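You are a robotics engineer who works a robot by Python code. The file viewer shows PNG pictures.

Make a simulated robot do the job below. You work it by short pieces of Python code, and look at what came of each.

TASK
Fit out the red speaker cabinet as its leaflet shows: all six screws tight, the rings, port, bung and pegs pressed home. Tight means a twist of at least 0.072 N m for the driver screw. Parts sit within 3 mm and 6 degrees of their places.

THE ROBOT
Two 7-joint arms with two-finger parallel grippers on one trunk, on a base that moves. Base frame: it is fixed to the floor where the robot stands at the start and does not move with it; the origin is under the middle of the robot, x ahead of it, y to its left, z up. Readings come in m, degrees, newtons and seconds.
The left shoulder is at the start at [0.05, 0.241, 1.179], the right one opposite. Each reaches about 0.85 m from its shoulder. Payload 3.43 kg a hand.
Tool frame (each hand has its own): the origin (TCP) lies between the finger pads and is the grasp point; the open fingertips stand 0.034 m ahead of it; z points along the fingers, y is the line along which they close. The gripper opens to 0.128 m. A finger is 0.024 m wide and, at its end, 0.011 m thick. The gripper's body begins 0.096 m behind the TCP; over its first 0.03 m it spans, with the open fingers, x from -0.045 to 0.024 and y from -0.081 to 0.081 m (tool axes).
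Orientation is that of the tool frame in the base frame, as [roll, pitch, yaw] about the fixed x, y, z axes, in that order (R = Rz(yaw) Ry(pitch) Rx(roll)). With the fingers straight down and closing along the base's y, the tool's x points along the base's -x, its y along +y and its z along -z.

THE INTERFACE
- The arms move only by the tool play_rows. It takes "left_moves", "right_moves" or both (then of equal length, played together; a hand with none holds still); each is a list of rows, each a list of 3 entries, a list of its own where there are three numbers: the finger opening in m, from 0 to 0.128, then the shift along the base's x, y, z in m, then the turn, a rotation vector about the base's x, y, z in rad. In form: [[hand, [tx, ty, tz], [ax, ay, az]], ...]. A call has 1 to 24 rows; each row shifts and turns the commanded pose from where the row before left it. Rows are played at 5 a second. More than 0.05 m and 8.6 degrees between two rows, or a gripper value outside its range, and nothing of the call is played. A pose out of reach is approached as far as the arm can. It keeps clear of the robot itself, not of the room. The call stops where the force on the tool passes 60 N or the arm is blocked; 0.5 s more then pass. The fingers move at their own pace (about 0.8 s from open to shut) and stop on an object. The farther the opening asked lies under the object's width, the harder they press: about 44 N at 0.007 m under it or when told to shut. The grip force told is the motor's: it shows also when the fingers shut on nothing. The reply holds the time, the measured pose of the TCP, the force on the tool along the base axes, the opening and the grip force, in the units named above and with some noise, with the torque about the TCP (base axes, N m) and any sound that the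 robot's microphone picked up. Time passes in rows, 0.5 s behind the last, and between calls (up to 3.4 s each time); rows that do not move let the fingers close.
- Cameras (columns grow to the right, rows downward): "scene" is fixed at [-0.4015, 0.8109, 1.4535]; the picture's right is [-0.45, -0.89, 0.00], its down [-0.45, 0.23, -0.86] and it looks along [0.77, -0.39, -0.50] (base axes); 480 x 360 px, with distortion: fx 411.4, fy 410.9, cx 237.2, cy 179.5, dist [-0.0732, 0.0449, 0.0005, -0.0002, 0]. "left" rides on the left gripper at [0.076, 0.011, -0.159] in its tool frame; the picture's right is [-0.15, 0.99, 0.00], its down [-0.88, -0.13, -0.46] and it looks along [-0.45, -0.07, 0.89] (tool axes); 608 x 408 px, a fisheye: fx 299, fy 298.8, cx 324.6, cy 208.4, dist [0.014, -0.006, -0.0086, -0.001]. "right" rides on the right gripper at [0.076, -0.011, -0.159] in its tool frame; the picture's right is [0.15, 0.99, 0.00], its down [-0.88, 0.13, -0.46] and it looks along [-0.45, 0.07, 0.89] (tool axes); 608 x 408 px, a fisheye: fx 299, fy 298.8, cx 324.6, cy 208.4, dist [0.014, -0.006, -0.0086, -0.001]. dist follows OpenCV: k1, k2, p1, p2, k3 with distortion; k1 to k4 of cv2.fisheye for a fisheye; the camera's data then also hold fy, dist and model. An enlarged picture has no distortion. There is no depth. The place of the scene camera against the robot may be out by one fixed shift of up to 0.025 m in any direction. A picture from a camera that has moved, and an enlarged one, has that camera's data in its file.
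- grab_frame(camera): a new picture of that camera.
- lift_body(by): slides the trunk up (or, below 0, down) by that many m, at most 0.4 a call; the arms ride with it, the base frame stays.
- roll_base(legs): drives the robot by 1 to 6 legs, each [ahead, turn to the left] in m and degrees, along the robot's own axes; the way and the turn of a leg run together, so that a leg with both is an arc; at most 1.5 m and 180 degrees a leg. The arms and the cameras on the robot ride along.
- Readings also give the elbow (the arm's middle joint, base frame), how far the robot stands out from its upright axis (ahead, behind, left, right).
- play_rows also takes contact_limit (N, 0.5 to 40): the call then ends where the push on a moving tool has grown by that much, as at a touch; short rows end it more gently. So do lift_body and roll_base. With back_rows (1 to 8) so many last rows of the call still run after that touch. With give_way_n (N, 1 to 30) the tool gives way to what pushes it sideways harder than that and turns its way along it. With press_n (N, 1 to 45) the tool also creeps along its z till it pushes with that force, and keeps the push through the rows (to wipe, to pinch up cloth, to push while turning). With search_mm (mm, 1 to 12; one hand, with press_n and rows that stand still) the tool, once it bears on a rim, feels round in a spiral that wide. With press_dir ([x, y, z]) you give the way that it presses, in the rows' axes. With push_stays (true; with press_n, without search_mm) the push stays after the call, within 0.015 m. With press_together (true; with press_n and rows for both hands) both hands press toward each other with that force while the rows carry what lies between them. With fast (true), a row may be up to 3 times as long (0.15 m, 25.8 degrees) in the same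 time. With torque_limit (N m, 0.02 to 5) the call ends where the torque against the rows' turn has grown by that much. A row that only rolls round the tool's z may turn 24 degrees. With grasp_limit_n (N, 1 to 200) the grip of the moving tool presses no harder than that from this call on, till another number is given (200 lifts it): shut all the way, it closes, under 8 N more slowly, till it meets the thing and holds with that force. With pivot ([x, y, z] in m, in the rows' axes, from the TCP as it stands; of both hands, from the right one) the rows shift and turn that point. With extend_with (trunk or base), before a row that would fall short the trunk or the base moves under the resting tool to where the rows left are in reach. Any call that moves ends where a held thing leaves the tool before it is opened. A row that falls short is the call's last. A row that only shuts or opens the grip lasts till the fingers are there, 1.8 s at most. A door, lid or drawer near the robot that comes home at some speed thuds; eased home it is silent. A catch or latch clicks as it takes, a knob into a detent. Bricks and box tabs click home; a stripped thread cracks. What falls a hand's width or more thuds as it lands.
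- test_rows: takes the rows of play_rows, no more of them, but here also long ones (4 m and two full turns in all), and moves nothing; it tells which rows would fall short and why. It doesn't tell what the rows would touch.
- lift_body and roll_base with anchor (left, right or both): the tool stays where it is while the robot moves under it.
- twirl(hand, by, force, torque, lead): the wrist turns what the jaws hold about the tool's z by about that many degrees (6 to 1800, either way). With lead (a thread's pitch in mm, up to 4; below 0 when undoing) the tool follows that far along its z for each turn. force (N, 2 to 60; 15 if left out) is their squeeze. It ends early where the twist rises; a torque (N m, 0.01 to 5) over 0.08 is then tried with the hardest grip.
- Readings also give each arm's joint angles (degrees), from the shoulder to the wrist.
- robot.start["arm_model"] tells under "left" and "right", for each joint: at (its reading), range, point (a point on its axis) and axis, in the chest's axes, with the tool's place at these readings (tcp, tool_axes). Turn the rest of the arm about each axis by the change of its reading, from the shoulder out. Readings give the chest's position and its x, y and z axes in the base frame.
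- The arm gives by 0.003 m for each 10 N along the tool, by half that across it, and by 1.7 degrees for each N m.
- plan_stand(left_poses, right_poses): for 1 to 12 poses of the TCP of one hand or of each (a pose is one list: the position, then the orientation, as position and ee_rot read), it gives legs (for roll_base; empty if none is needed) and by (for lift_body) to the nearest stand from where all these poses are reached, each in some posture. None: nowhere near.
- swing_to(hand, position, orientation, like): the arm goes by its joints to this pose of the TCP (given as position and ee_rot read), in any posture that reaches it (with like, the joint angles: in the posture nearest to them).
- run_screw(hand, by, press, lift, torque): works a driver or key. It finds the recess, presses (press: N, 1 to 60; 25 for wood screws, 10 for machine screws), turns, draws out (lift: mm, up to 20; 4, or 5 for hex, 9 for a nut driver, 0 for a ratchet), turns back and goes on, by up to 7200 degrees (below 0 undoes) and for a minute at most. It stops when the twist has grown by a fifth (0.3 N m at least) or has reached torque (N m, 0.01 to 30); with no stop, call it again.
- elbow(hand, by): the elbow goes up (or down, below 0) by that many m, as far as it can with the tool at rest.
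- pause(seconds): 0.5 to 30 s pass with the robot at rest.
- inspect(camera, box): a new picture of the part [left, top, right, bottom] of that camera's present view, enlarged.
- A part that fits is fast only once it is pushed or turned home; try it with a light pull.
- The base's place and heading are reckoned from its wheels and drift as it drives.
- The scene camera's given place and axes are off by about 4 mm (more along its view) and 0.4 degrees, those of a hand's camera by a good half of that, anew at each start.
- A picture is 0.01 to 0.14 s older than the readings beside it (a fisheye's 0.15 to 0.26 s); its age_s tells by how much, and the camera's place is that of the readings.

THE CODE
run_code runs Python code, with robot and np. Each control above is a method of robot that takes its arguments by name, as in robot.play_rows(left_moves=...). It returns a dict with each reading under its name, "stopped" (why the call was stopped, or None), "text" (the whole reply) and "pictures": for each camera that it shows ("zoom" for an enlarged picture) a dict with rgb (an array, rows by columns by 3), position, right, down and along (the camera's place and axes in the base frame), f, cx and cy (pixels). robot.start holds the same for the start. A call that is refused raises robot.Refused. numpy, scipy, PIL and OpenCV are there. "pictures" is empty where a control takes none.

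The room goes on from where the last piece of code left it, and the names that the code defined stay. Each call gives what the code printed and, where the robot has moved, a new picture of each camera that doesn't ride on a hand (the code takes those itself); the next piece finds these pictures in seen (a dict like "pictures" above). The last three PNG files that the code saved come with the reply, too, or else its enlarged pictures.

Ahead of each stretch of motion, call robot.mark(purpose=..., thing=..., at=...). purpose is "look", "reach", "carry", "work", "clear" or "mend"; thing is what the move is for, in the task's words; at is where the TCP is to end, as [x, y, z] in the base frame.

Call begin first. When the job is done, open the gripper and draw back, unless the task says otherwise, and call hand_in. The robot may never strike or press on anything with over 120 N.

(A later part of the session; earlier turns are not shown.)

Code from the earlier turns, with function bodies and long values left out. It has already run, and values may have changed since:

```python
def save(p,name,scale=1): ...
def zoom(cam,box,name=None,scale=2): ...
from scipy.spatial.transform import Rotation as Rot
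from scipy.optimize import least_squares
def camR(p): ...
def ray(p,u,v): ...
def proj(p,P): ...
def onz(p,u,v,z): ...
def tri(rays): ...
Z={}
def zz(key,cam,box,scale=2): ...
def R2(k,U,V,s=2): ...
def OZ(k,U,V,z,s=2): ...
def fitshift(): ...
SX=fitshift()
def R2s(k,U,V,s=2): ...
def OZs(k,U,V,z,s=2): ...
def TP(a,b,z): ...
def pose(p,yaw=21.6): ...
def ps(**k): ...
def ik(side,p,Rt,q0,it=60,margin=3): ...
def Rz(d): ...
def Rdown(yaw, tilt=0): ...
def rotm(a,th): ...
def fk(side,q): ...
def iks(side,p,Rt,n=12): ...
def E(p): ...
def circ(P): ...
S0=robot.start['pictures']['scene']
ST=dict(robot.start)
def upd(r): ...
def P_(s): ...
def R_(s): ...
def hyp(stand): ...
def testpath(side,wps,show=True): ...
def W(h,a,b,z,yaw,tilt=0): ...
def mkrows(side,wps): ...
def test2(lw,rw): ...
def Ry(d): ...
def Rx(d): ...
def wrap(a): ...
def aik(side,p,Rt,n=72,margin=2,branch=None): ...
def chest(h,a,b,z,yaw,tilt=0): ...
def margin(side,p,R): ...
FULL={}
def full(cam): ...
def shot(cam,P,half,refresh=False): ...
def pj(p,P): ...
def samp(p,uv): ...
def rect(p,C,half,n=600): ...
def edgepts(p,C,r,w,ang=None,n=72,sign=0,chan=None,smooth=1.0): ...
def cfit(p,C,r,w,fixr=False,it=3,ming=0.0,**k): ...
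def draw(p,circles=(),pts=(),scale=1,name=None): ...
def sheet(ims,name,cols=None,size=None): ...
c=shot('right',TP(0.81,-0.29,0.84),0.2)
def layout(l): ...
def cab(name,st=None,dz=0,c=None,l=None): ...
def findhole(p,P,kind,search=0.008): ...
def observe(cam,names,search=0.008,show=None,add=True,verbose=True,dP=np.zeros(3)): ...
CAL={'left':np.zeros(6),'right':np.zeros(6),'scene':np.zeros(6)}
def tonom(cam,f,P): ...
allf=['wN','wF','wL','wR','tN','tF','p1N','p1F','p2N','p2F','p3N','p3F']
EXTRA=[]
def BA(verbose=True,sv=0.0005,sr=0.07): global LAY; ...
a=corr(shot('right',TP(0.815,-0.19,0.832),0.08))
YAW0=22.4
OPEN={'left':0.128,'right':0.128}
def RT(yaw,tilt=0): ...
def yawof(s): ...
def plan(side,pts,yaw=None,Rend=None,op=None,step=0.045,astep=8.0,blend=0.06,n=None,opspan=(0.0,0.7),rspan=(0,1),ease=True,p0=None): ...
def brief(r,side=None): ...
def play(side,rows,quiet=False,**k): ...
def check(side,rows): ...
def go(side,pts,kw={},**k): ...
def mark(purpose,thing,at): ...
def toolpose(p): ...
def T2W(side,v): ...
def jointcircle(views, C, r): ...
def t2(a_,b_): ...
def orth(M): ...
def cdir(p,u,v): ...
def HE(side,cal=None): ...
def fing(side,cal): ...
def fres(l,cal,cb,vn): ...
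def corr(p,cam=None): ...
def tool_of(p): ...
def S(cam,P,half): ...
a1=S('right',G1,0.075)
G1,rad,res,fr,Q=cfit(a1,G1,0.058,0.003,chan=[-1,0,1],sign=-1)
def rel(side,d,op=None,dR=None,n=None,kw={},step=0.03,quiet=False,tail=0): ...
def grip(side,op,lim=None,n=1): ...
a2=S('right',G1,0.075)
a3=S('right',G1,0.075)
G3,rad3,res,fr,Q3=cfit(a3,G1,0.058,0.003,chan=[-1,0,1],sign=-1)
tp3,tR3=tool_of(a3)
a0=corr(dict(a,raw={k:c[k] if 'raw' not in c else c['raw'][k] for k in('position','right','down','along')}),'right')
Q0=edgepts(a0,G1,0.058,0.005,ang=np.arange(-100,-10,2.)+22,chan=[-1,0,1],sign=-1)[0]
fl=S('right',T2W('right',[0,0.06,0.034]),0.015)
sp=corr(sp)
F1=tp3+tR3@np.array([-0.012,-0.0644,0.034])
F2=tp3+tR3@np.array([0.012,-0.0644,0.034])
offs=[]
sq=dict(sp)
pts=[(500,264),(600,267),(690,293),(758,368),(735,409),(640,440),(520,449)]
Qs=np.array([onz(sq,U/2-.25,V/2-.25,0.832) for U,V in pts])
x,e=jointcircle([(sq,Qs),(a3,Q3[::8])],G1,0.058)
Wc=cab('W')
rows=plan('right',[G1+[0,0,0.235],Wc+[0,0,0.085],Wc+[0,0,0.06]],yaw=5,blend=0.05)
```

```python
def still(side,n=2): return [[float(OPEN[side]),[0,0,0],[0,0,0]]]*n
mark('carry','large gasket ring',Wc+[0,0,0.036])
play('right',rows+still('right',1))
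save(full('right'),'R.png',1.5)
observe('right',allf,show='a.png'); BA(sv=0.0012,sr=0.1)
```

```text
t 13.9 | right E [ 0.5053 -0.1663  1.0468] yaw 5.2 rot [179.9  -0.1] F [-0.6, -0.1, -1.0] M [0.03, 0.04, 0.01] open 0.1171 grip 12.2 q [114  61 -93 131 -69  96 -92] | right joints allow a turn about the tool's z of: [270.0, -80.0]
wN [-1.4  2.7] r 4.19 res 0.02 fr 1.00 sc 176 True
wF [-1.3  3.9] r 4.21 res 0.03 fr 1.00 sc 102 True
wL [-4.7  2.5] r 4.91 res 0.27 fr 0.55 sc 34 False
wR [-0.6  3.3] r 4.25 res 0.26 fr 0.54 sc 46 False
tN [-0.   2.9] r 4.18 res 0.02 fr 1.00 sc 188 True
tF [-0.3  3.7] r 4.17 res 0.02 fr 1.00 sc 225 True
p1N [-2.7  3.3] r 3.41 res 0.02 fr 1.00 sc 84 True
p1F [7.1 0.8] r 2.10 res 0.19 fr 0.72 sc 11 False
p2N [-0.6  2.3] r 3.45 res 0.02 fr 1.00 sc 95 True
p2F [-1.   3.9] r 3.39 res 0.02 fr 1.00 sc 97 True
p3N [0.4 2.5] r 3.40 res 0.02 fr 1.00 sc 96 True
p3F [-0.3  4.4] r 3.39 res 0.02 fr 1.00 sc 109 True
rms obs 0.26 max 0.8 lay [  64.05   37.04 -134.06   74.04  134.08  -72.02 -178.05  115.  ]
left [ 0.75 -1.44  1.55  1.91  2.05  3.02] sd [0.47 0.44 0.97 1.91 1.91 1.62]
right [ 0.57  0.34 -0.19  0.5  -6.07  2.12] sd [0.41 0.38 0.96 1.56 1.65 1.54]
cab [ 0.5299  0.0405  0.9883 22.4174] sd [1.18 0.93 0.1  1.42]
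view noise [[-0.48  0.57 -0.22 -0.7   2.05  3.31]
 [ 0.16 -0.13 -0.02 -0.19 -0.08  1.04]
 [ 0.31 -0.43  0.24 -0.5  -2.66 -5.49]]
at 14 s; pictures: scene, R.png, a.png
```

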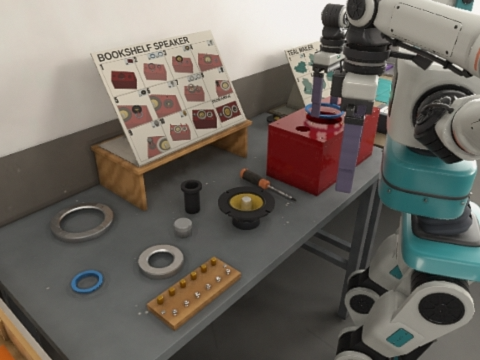

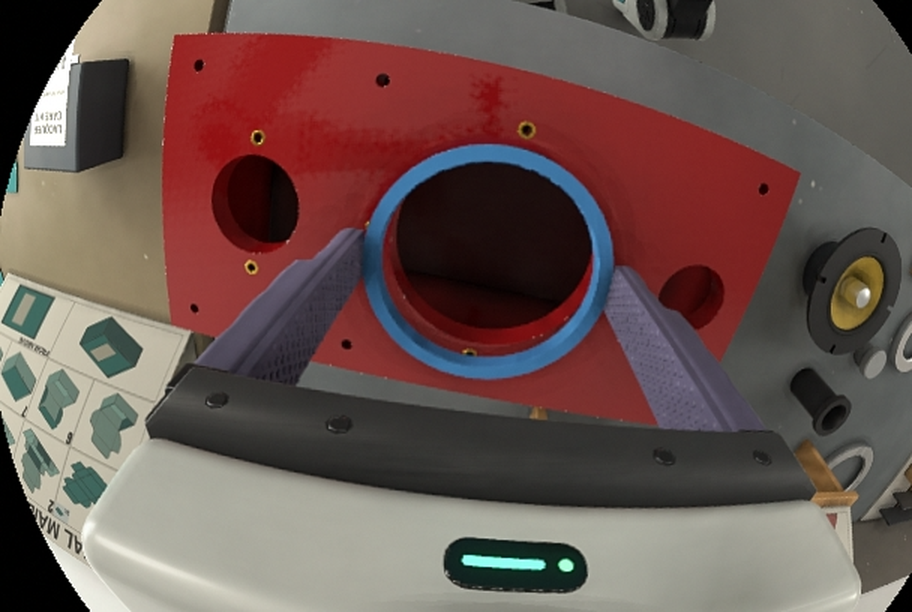

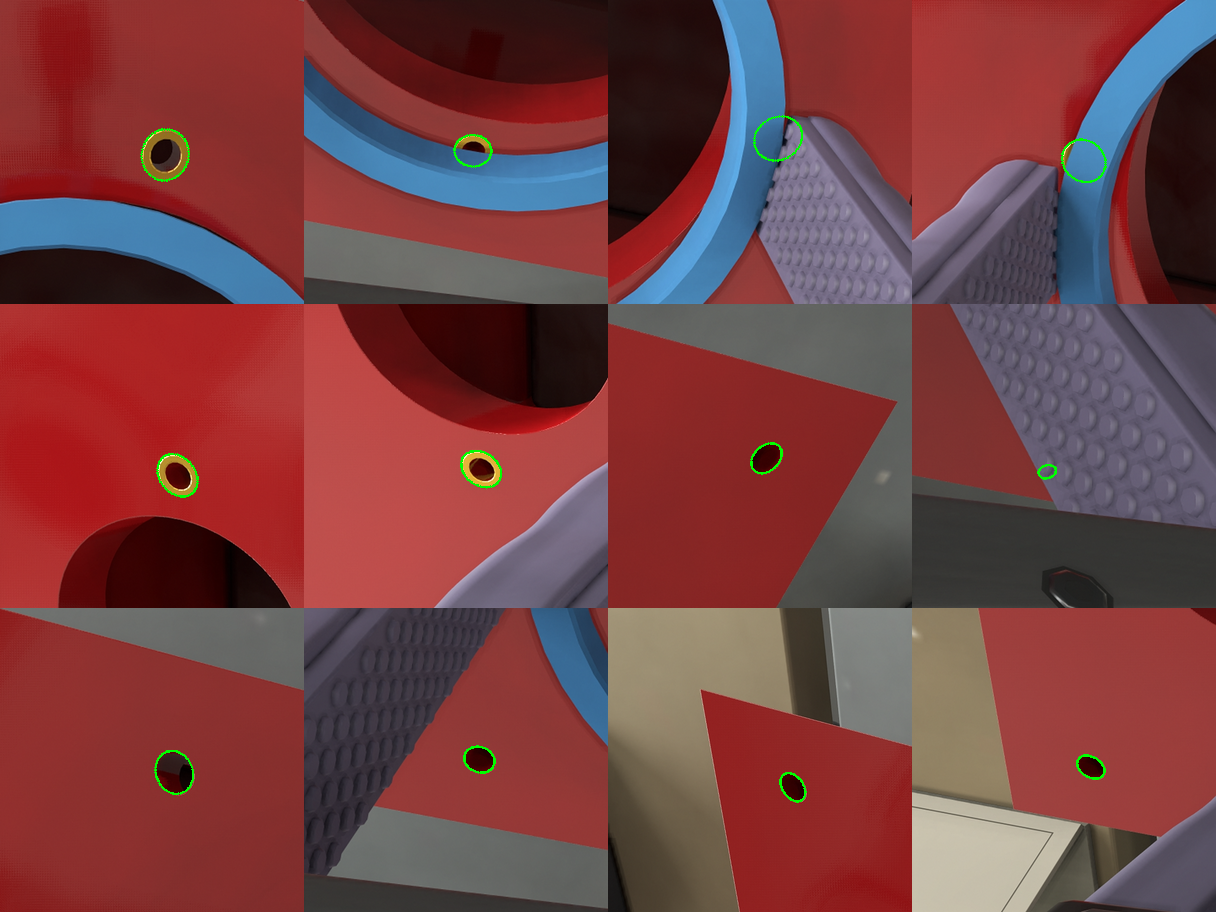

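```python
LAY=np.array([64,37,-134,74,134,-72,-178,116])/1000.
def layfix(l,cal,cb,vn): return (l[:7]-np.array([64,37,-134,74,134,-72,-178])/1000.)/0.00002
EXTRA[:]=[fres,layfix]; BA(sv=0.0012,sr=0.15)
FIX={}
def rawof(p): return p.get('raw') or {k:p[k] for k in('position','right','down','along')}
def corr(p,cam=None):
    cam=cam or p['cam']; x=CAL[cam]; raw=rawof(p)
    R0=orth(camR(raw)); R1=R0@Rot.from_rotvec(x[3:]).as_matrix(); q=dict(p); q['raw']=raw; q['cam']=cam
    pos=np.array(raw['position'])+R0@x[:3]
    fx=FIX.get(cam)
    if fx is not None and np.allclose(fx[0],raw['position'],atol=1e-6) and np.allclose(fx[3],raw['right'],atol=1e-6): pos,R1=fx[1],fx[2]
    q['position']=pos; q['right'],q['down'],q['along']=R1.T; return q
def pnp(cam,new,sp_=0.003,sr_=0.2,verbose=True,pts=None):
    f=FULL[cam]; FIX.pop(cam,None); g=corr(f,cam); p0=np.array(g['position']); R0=camR(g)
    P=np.array([cab(n_) if isinstance(n_,str) else n_ for n_,d in new]); D=np.array([d for n_,d in new])
    def fn(x):
        q=(P-p0-x[:3])@(Rot.from_rotvec(x[3:]).as_matrix()@R0); q/=np.linalg.norm(q,axis=1)[:,None]
        return np.r_[((q-D)/0.00015).ravel(),x[:3]/sp_,x[3:]/np.radians(sr_)]
    s=least_squares(fn,np.zeros(6),loss='soft_l1',f_scale=2,x_scale=1e-3); x=s.x
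    FIX[cam]=(np.array(f['position']),p0+x[:3],Rot.from_rotvec(x[3:]).as_matrix()@R0,np.array(f['right']))
    if verbose: print(cam,'pnp n',len(new),'dt',np.round(x[:3]*1000,1),'dr',np.round(np.degrees(x[3:]),2),'max res',np.abs(s.fun[:-6]).max().round(1))
    return x
def loc(cam,names=None,search=0.008,add=False,show=None,verbose=False,**k):
    new=observe(cam,names or allf,search=search,add=add,verbose=verbose,show=show)
    pnp(cam,new,**k); return [n_ for n_,d in new]
print(loc('right'))
print(loc('scene',search=0.02,sp_=0.02,sr_=0.5,show='b.png',verbose=True))
tp,tR=tool_of(corr(FULL['right'],'right')); print(tp,P_('right'),Rot.from_matrix(tR).as_euler('xyz',degrees=True))
Gh=tp+tR@np.array([0,0,0.031])
pr=S('right',Gh,0.075); Gh,rad,res,fr,Qr=cfit(pr,Gh,0.058,0.003,chan=[-1,0,1],sign=-1,n=120); print(Gh,rad,res,fr)
ps_=S('scene',Gh,0.07)
sheet([draw(pr,[(Gh,rad)]),draw(ps_,[(Gh,rad),(cab('W'),0.0545)],scale=1.6)],'a.png')
```

```text
rms obs 0.25 max 0.7 lay [  64.   37. -134.   74.  134.  -72. -178.  116.]
left [ 0.74 -1.46  1.56  1.83  2.05  3.45] sd [0.54 0.51 0.97 2.29 2.27 1.74]
right [ 0.47  0.39 -0.19  0.71 -5.57  1.96] sd [0.46 0.42 0.96 1.82 1.9  1.63]
cab [ 0.5298  0.0405  0.9884 22.4272] sd [0.86 0.92 0.11 1.08]
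view noise [[-0.4   0.62 -0.19 -0.98  2.2   3.15]
 [ 0.27 -0.33 -0.05 -0.4  -0.12  1.62]
 [ 0.13 -0.28  0.23 -0.9  -3.1  -5.77]]
right pnp n 9 dt [ 0.2 -0.2  0.3] dr [-0.06 -0.17 -0.34] max res 1.5
['wN', 'wF', 'tN', 'tF', 'p1N', 'p2N', 'p2F', 'p3N', 'p3F']
wN [-0.8  0.9] r 4.28 res 0.10 fr 0.83 sc 144 True
wF [ 1.1 -1.4] r 4.38 res 0.13 fr 0.74 sc 112 True
wL [ 1.2 -0.6] r 4.33 res 0.08 fr 1.00 sc 153 True
wR [-1.  -0.1] r 4.37 res 0.13 fr 1.00 sc 152 True
tN [5.1 9.1] r 5.60 res 0.09 fr 0.90 sc 38 False
tF [16.9 -0.8] r 4.19 res 0.20 fr 0.53 sc 42 False
p1N [0.5 1.5] r 3.30 res 0.04 fr 1.00 sc 121 True
p1F [ 3.3 -1.3] r 3.25 res 0.05 fr 1.00 sc 102 True
p2N [-19.3  -1.3] r 4.33 res 0.09 fr 0.82 sc 29 False
p2F [-14.9 -14.8] r 3.30 res 0.11 fr 0.88 sc 32 True
p3N [-6.3 11.6] r 3.44 res 0.25 fr 0.64 sc 28 False
p3F [ 4.5 -7.5] r 3.12 res 0.20 fr 0.69 sc 36 False
scene pnp n 7 dt [  2.  -14.9  -7.4] dr [-0.3   0.08  0.61] max res 90.8
['wN', 'wF', 'wL', 'wR', 'p1N', 'p1F', 'p2F']
[0.5319 0.0375 1.0467] [0.5305 0.0388 1.0468] [-179.8942    0.0864 -152.7811]
[0.5327 0.0377 1.0157] 0.05860727144110009 0.0544961337831662 0.990990990990991
at 14 s; pictures: b.png, a.png
```

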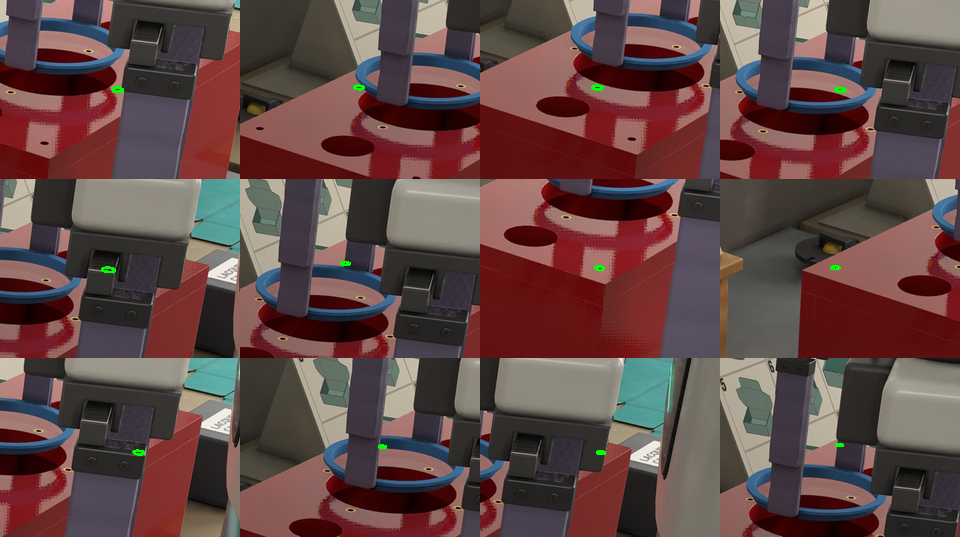

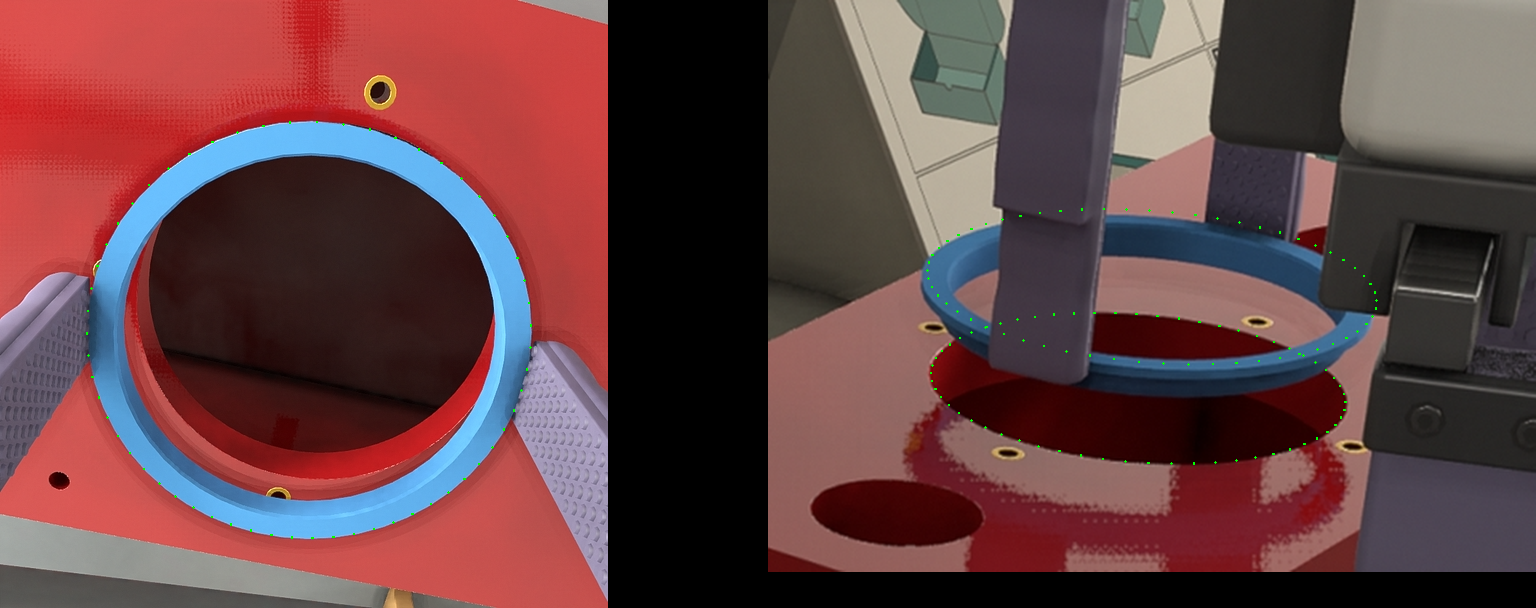

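```python
FIX.pop('scene'); print(loc('scene',names=['wN','wF','wL','wR','p1N','p1F'],search=0.008,sp_=0.02,sr_=0.5))
ps_=S('scene',Gh,0.07)
def circle3(views,C,r,fixr=False,tilt=True):
    rays=[(np.array(p['position']),Q-p['position'],w) for p,Q,w in views]
    def f(x):
        n=np.array([x[4],x[5],1]); n/=np.linalg.norm(n); out=[]
        for o,d,w in rays:
            P=o+d*(((x[:3]-o)@n)/(d@n))[:,None]; out.append(w*(np.linalg.norm(P-x[:3],axis=1)-x[3])*1000)
        return np.r_[np.concatenate(out),(x[3]-r)*(1e5 if fixr else 10),x[4:]*(1 if tilt else 1e4)]
    s=least_squares(f,np.r_[C,r,0,0],loss='cauchy',f_scale=0.2,x_scale=1e-3); return s.x,np.median(np.abs(s.fun))
az=np.degrees(np.arctan2(*(Gh-ps_['position'])[1::-1]))
Qs,g=edgepts(ps_,Gh-[0,0,0.001],0.0586,0.004,ang=az+np.r_[np.arange(-45,-35,2.),np.arange(-8,20,2.),np.arange(48,85,2.)],chan=[-1,0,1],sign=-1)
x,e=circle3([(pr,Qr,1),(ps_,Qs,1)],Gh,0.0586); print(x,e,'tool',tR.T@(x[:3]-tp),'off',E(x[:3]-cab('W')))
Cw,rw,res,fr,_=cfit(pr,cab('W'),0.054,0.003,ang=np.arange(-40,70,2.)); print('hole',E(Cw-cab('W')),rw,res,fr)
draw(ps_,[(x[:3],x[3])],pts=Qs,scale=2,name='a.png');
```

```text
scene pnp n 6 dt [  4.7 -12.9  -6.7] dr [-0.32  0.16  0.47] max res 1.0
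['wN', 'wF', 'wL', 'wR', 'p1N', 'p1F']
[ 0.5334  0.0382  1.0132  0.0593 -0.0066 -0.0002] 0.047249382741493956 tool [-0.0015  0.      0.0334] off [ 0.0024 -0.0035  0.0248]
hole [ 0.0002 -0.0002  0.    ] 0.05470761033167168 0.04189173420575398 0.9818181818181818
at 14 s; pictures: a.png
```

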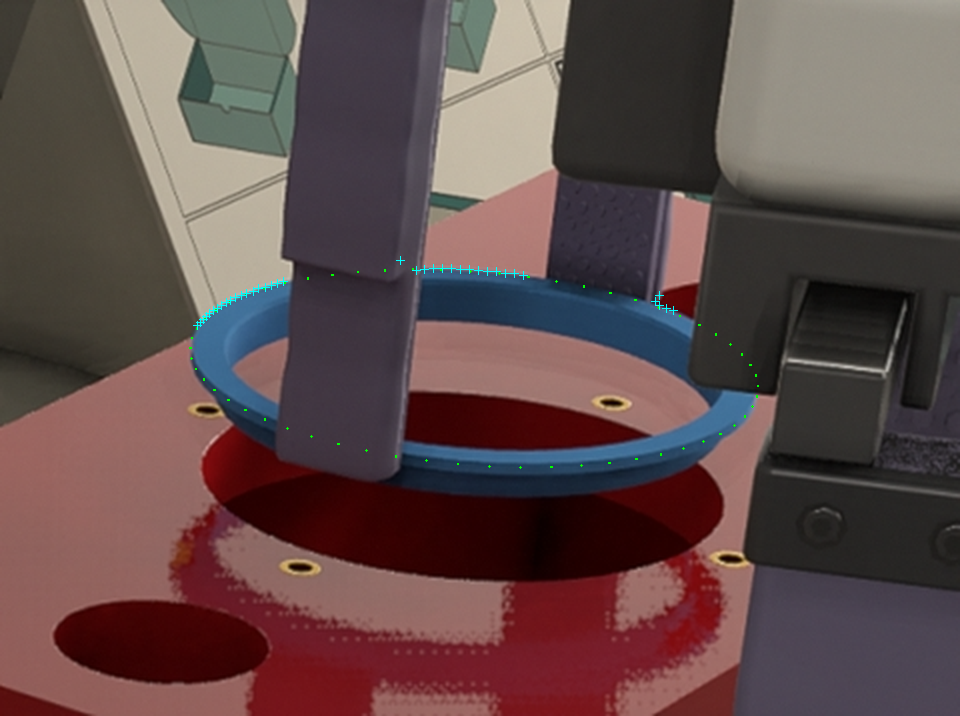

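```python
off=x[:3]-cab('W'); RG=x[3]
rel('right',[-off[0],-off[1],-0.011],n=2,tail=1)
loc('right'); tp,tR=tool_of(corr(FULL['right'],'right')); Gh=tp+tR@np.array([-0.0015,0,0.0334])
pr=S('right',Gh,0.075); Gh,rad,res,fr,Qr=cfit(pr,Gh,RG,0.002,chan=[-1,0,1],sign=-1,n=120); off=Gh-cab('W'); print(E(off),rad,res,fr)
if np.hypot(*off[:2])<0.0012:
    rows=[[OPEN['right'],[-off[0],-off[1],-0.003],[0,0,0]]]+[[OPEN['right'],[0,0,-0.003],[0,0,0]]]*4
    play('right',rows,contact_limit=4)
    loc('right'); tp,tR=tool_of(corr(FULL['right'],'right')); Gh=tp+tR@np.array([-0.0015,0,0.0334]); print(E(Gh-cab('W')))
sheet([draw(S('right',Gh,0.075),[(Gh,rad)]),draw(S('scene',Gh,0.07),scale=1.6)],'a.png')
```

```text
t 14.7 | right E [ 0.5028 -0.1627  1.0373] yaw 5.1 rot [-180.    -0.1] F [-1.4, -0.1, -0.6] M [0.0, 0.04, 0.02] open 0.1171 grip 12.0 q [113  61 -94 132 -71  94 -91] | right joints allow a turn about the tool's z of: [270.0, -80.0]
right pnp n 8 dt [ 3.  -1.3  1.1] dr [ 0.14  0.18 -0.  ] max res 1.3
[ 0.0013 -0.0001  0.016 ] 0.05931577583341389 0.0422703378348821 0.9911504424778761
at 15 s; pictures: scene, a.png
```

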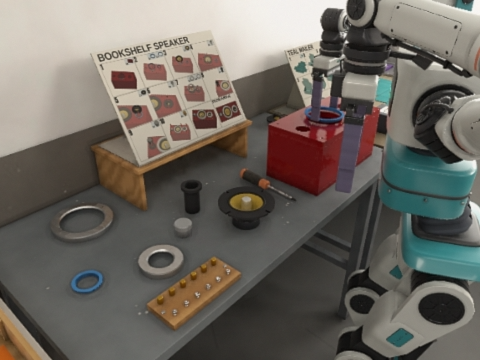

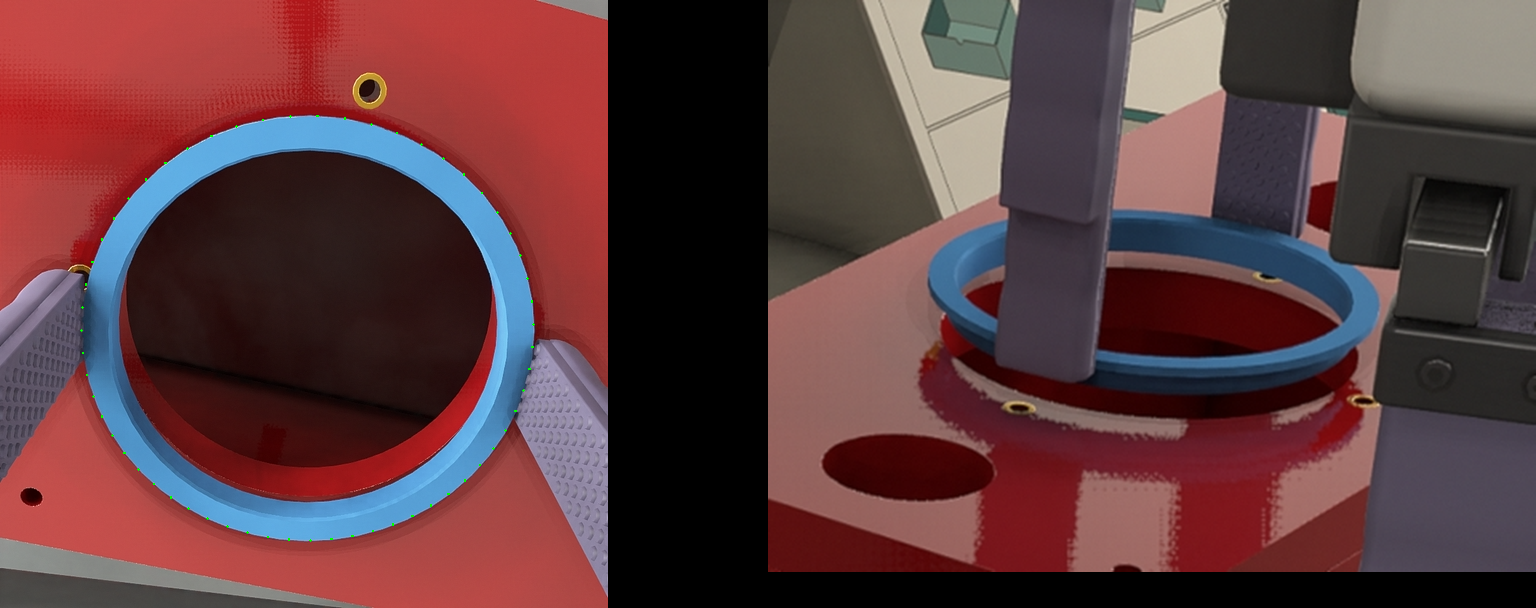

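```python
rows=[[OPEN['right'],[-off[0],-off[1],-0.003],[0,0,0]]]+[[OPEN['right'],[0,0,-0.003],[0,0,0]]]*4
play('right',rows,contact_limit=4)
loc('right'); tp,tR=tool_of(corr(FULL['right'],'right')); Gh=tp+tR@np.array([-0.0015,0,0.0334]); print(E(Gh-cab('W')))
sheet([draw(S('right',Gh,0.075),[(Gh,rad)]),draw(S('scene',Gh,0.07),scale=1.6)],'a.png')
```

```text
t 16.3 | right E [ 0.5032 -0.1628  1.0252] yaw 5.1 rot [179.9   0. ] F [0.1, 0.0, -0.2] M [-0.03, 0.0, -0.02] open 0.1171 grip 11.8 q [112  61 -95 133 -72  93 -91] | right joints allow a turn about the tool's z of: [270.0, -80.0] | stopped in row 5 (right hand): the force on the tool changed by as much as was asked; the commanded pose now lies on the row's line, as far along as the tool got | STOPPED: stopped in row 5 (right hand): the force on the tool changed by as much as was asked; the commanded pose now lies on the row's line, as far along as the tool got
right pnp n 9 dt [ 1.9 -0.2 -0.8] dr [0.16 0.09 0.03] max res 2.2
[0.     0.0005 0.0038]
at 16 s; pictures: scene, a.png
```

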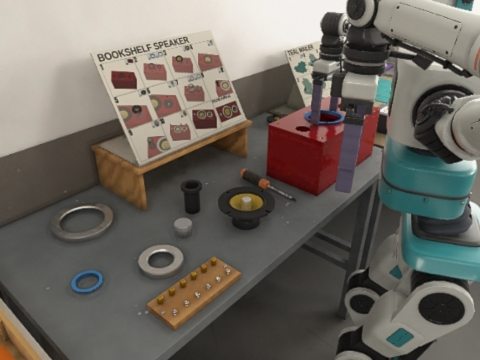

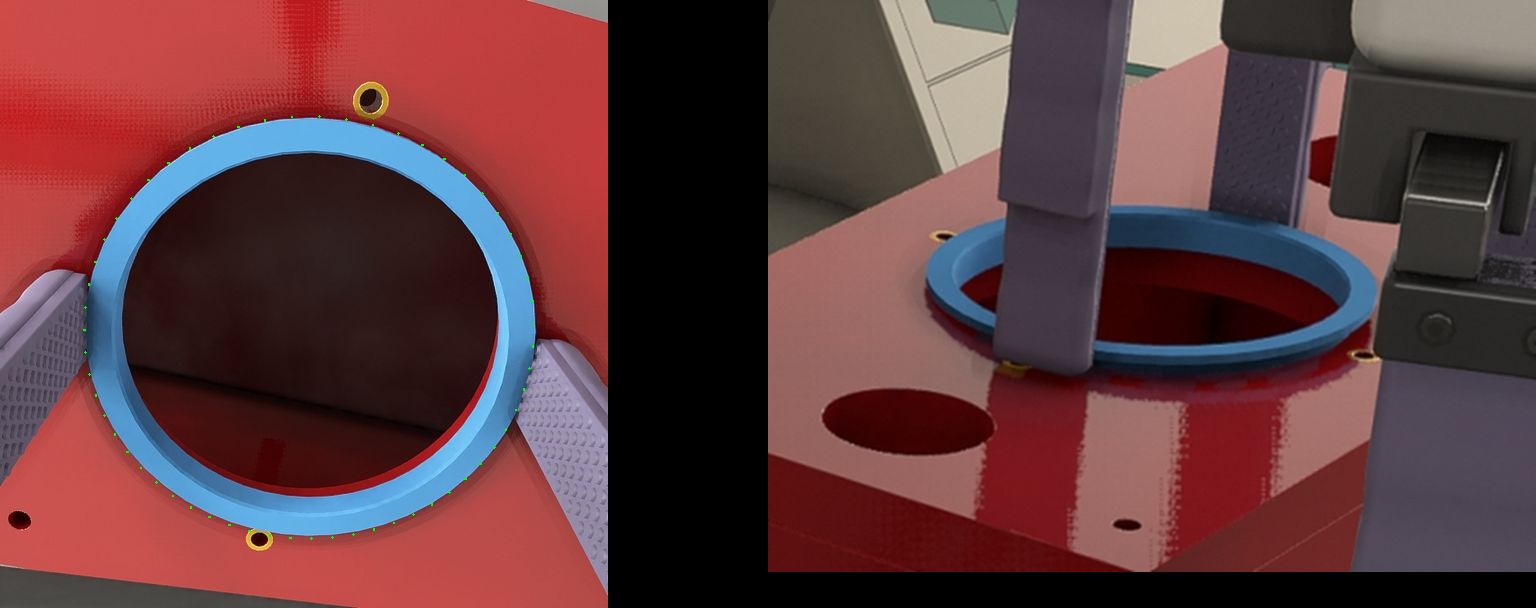

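```python
save(S('scene',T2W('right',[0,0.064,0.034]),0.02),'b.png',1.5)
mark('clear','large gasket ring',P_('right')+[0,0,0.02])
play('right',[[0.128,[0,0,0],[0,0,0]]]*2+[[0.128,[0,0,0.008],[0,0,0]],[0.128,[0,0,0.012],[0,0,0]],[0.128,[0,0,0],[0,0,0]]])
loc('right'); Gh=cab('W',dz=0.002)
pr=S('right',Gh,0.075); Gh,rad,res,fr,Qr=cfit(pr,Gh,RG,0.002,chan=[-1,0,1],sign=-1,n=120); print(E(Gh-cab('W')),rad,res,fr)
ps_=S('scene',Gh,0.07)
Qs,g=edgepts(ps_,Gh,0.0593,0.004,ang=az+np.r_[np.arange(-85,-35,2.),np.arange(-8,20,2.),np.arange(48,85,2.)],chan=[-1,0,1],sign=-1)
x,e=circle3([(pr,Qr,1),(ps_,Qs,1)],Gh,0.0593); print(x,e,'off',E(x[:3]-cab('W')))
sheet([draw(pr),draw(ps_,scale=1.6)],'a.png')
```

```text
t 17.9 | right E [ 0.5022 -0.1629  1.0459] yaw 5.1 rot [179.9   0. ] F [0.1, 0.3, -1.0] M [0.0, 0.0, -0.01] open 0.1279 grip 0.0 q [114  60 -92 132 -69  96 -91] | right joints allow a turn about the tool's z of: [280.0, -80.0]
right pnp n 12 dt [ 1.7 -0.5 -0.3] dr [0.14 0.02 0.21] max res 1.5
[-0.0002  0.0003  0.002 ] 0.05912897215128861 0.036116830367943775 1.0
[ 0.5294  0.0406  0.9907  0.059  -0.0027 -0.0012] 0.040511957170003 off [-0.0003  0.0003  0.0022]
at 18 s; pictures: scene, b.png, a.png
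```

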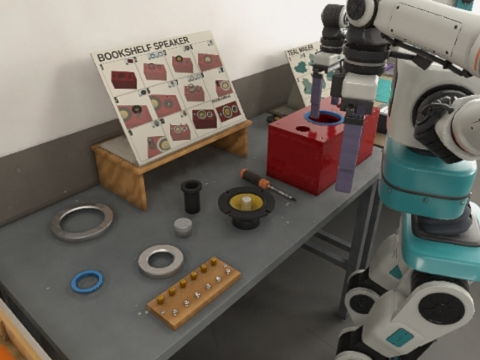

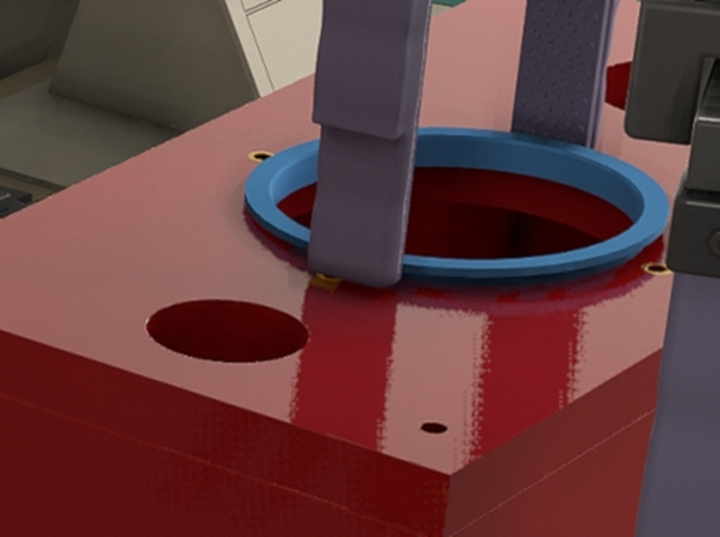

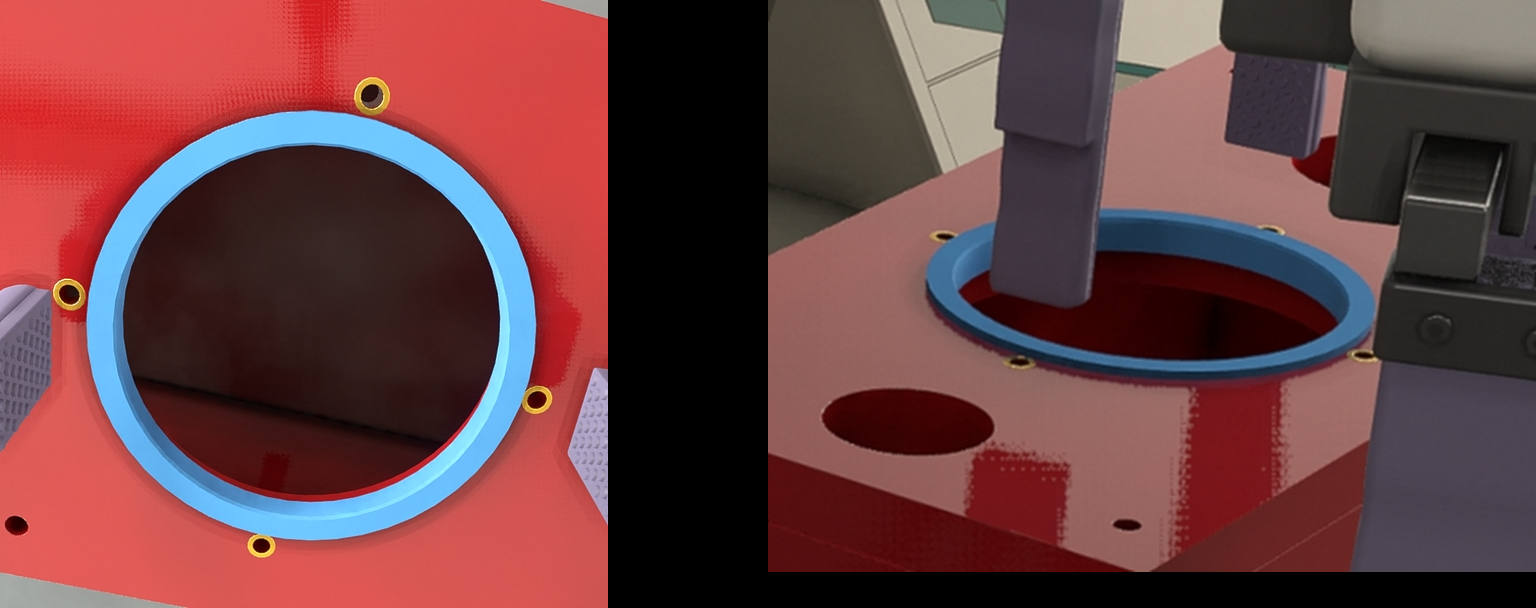

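```python
observe('right',allf,verbose=False); FIX.pop('right',None); BA(sv=0.0012,sr=0.15)
Tw=TP(0.8107,-0.3564,0.849)
mark('reach','tweeter',Tw+[0,0,0.04])
rows=plan('right',[TP(0.56,-0.2,1.075),TP(0.80,-0.35,1.07),Tw+[0,0,0.08]],yaw=(-101,),op=0.062,rspan=(0,0.75))
print(len(rows))
if check('right',rows+[[0.06,[0,0,-0.04],[0,0,0]]]): play('right',rows+[[0.062,[0,0,0],[0,0,0]]]*2)
save(full('right'),'R.png',1.5)
Z['tw2']=S('right',Tw,0.055); save(Z['tw2'],'a.png',2)
```

```text
rms obs 0.27 max 0.8 lay [  64.01   37.   -134.     74.    134.    -72.   -178.    116.  ]
left [ 0.82 -1.47  1.55  1.78  1.69  3.68] sd [0.53 0.51 0.97 2.29 2.24 1.7 ]
right [ 0.26  0.34 -0.16  0.49 -4.62  1.88] sd [0.4  0.37 0.95 1.52 1.61 1.55]
cab [ 0.5294  0.0403  0.9885 22.3785] sd [0.76 0.78 0.1  1.02]
view noise [[-0.83  0.72 -0.02 -1.46  1.9   1.86]
 [ 0.13 -0.16 -0.05 -0.23  0.02  1.21]
 [-0.42 -0.22  0.3  -1.62 -3.36 -7.1 ]
 [ 1.14 -0.33 -0.23  1.45  0.23  2.17]]
19
t 22.4 | right E [ 0.8095 -0.356   0.9285] yaw -96.0 rot [-179.7    0.2] F [-0.7, 0.1, 0.0] M [0.0, -0.01, 0.02] open 0.0621 grip 0.0 q [  95   58 -102   57  -83   85  -63] | left_mean force: [0.17, 0.19, -0.01] | right_mean force: [-0.12, -0.1, 0.0] | right joints allow a turn about the tool's z of: [230.0, -110.0]
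at 22 s; pictures: scene, R.png, a.png
```

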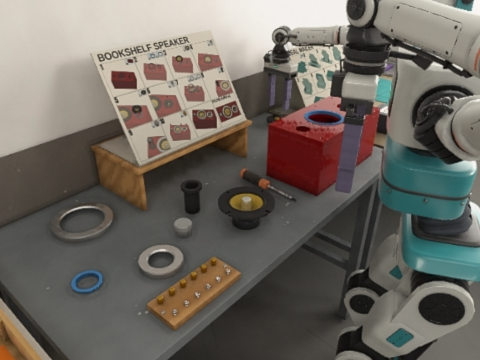

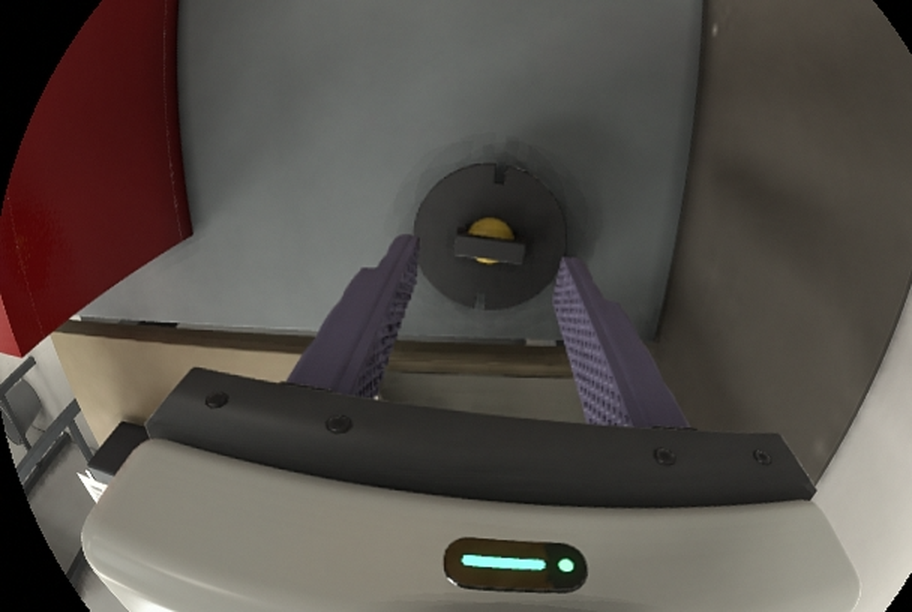

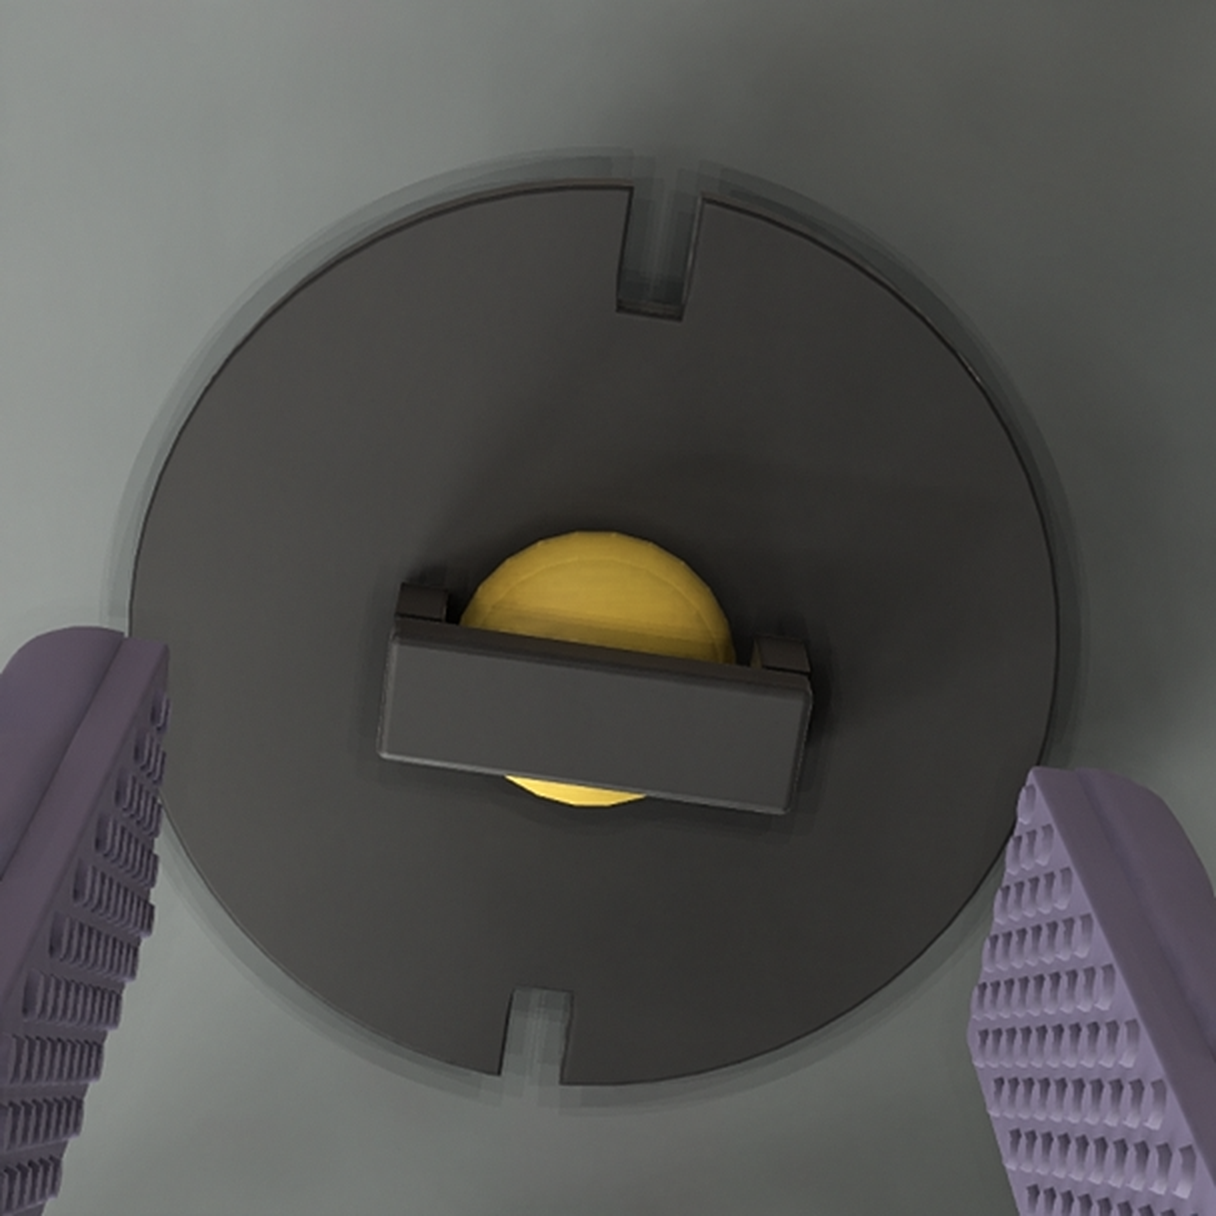

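```python
Z['tw1']=corr(dict(Z['tw1'],raw={k:a1['raw'][k] for k in('position','right','down','along')}),'right')
def t3(a_,b_): return tri([ray(Z['tw1'],a_[0],a_[1]-608),R2('tw2',*b_)])
pp={}
for n,(a_,b_) in dict(sl1=((196,891),(513,988)),sl2=((199,918),(574,992)),sr1=((488,940),(616,311)),sr2=((490,964),(683,320)),b1=((259,863),(379,754)),b2=((318,868),(393,638)),b3=((338,1028),(809,690)),b4=((286,1024),(790,810))).items():
    pp[n],e=t3(a_,b_); print(n,E(pp[n]),e)
zf=np.mean([pp[k][2] for k in('sl1','sl2','sr1','sr2')]); 
A=(OZ('tw2',513,988,zf)+OZ('tw2',574,992,zf))/2; B=(OZ('tw2',616,311,zf)+OZ('tw2',683,320,zf))/2
Ct,rt_,res,fr,_=cfit(Z['tw2'],(A+B)/2,0.044,0.002,ang=np.r_[np.arange(-170,-90,2.),np.arange(-60,20,2.),np.arange(0,50,2.),np.arange(160,190,2.)])
tp,tR=tool_of(Z['tw2']); dAB=E(A-B)
print(zf,E((A+B)/2),E(Ct),rt_,res,'slot ends',np.linalg.norm(A-B),'slot w',np.linalg.norm(OZ('tw2',616,311,zf)-OZ('tw2',683,320,zf)),'yaw',np.degrees(np.arctan2(dAB[1],dAB[0])),'hand yaw',np.degrees(np.arctan2(-tR[1,0],-tR[0,0]))-YAW0,E(tp))
```

```text
sl1 [ 0.8032 -0.3894  0.8481] [0.2, 0.2]
sl2 [ 0.8091 -0.3888  0.8502] [0.0, 0.0]
sr1 [ 0.8104 -0.323   0.8498] [0.0, 0.0]
sr2 [ 0.8162 -0.3236  0.8499] [0.0, 0.0]
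b1 [ 0.791  -0.359   0.8659] [0.1, 0.1]
b2 [ 0.792  -0.3492  0.8627] [0.3, 0.3]
b3 [ 0.8282 -0.3519  0.8658] [0.3, 0.3]
b4 [ 0.8273 -0.3626  0.867 ] [0.2, 0.2]
0.8494900515050082 [ 0.8097 -0.3562  0.8495] [ 0.8095 -0.3562  0.8495] 0.04328713201280776 0.08235429319066248 slot ends 0.06603241657677072 slot w 0.005947995608644454 yaw -96.26807596582718 hand yaw -96.04874606728367 [ 0.8091 -0.3551  0.9301]
at 22 s; pictures: none, as the robot has not moved
```

```python
d=np.r_[(Ct-tp)[:2],zf+0.005+0.0355-0.9295]; print(d)
rel('right',d,op=0.05,dR=[0,0,np.radians(-0.2)],tail=1)
p=S('right',Ct,0.055); save(p,'a.png',1.5)
play('right',[[0.0,[0,0,0],[0,0,0]]]*2,grasp_limit_n=30)
p=S('right',Ct,0.055); save(p,'b.png',1.5)
```

```text
[ 0.0008 -0.0009 -0.0395]
t 23.5 | right E [ 0.8125 -0.3572  0.8893] yaw -96.3 rot [-179.7    0. ] F [0.5, -0.3, -1.2] M [0.0, 0.02, 0.01] open 0.0499 grip 0.0 q [  91   57 -104   56  -82   79  -64] | right joints allow a turn about the tool's z of: [230.0, -100.0]
t 24.8 | right E [ 0.8123 -0.3574  0.8893] yaw -96.3 rot [-179.8    0. ] F [-0.6, 0.3, 0.0] M [-0.02, -0.01, -0.02] open 0.0377 grip 26.3 q [  91   57 -104   56  -82   79  -64] | left_mean force: [0.09, -0.01, -0.19] | right_mean force: [-0.19, 0.21, 0.04] | right joints allow a turn about the tool's z of: [230.0, -100.0]
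at 25 s; pictures: scene, a.png, b.png
```

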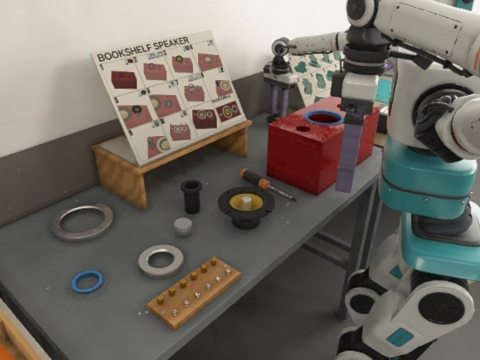

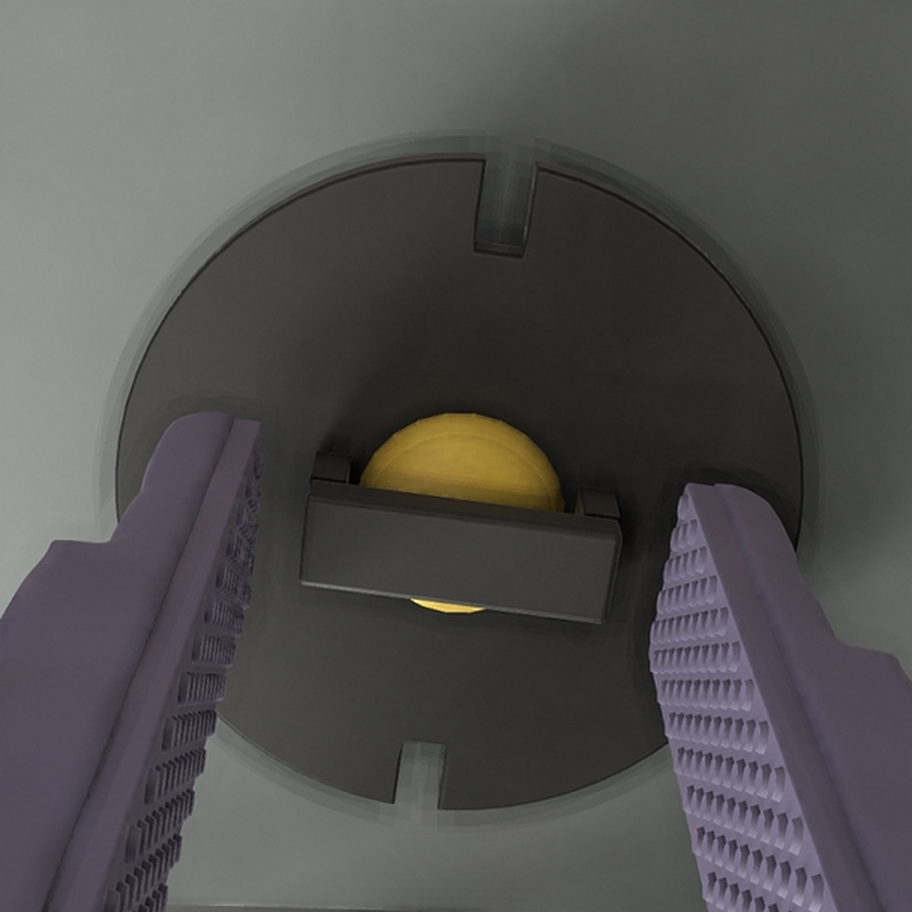

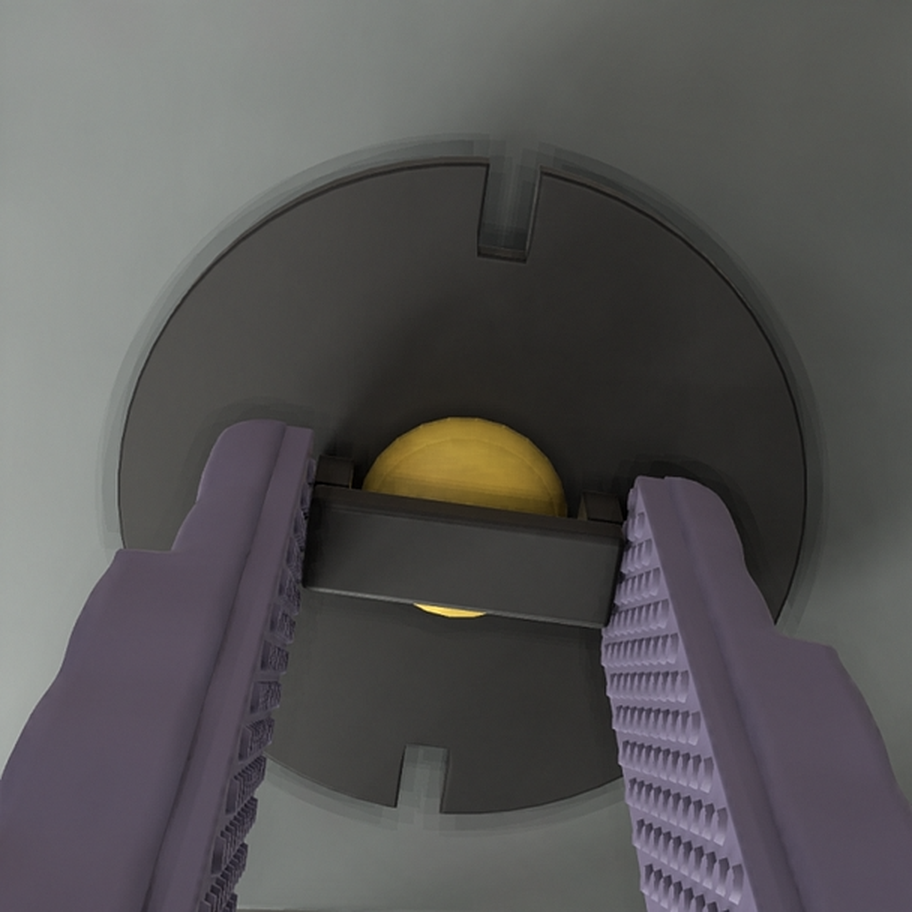

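```python
Z['tw3']=p; ztw=dict(zf=zf)
rows=plan('right',[np.r_[P_('right')[:2],1.11],TP(0.61,-0.22,1.12)],yaw=(136,),rspan=(0.12,1),blend=0.07)
print(len(rows),check('right',rows))
mark('carry','tweeter',TP(0.38,-0.51,1.12))
if check('right',rows):
    r=play('right',rows)
    if not r['stopped']:
        save(full('right'),'R.png',1.5)
```

```text
21 True
t 26.7 | right E [ 0.8145 -0.3588  1.0144] yaw -70.6 rot [-179.9    0.1] F [-0.5, 0.6, -0.3] M [-0.02, 0.03, 0.02] open 0.0001 grip 0.1 q [ 104   56 -100   54  -85   96  -90] | right joints allow a turn about the tool's z of: [260.0, -80.0] | stopped in row 8 (right hand): the held thing left the tool; the commanded pose is now the measured one | STOPPED: stopped in row 8 (right hand): the held thing left the tool; the commanded pose is now the measured one
at 27 s; pictures: scene
```

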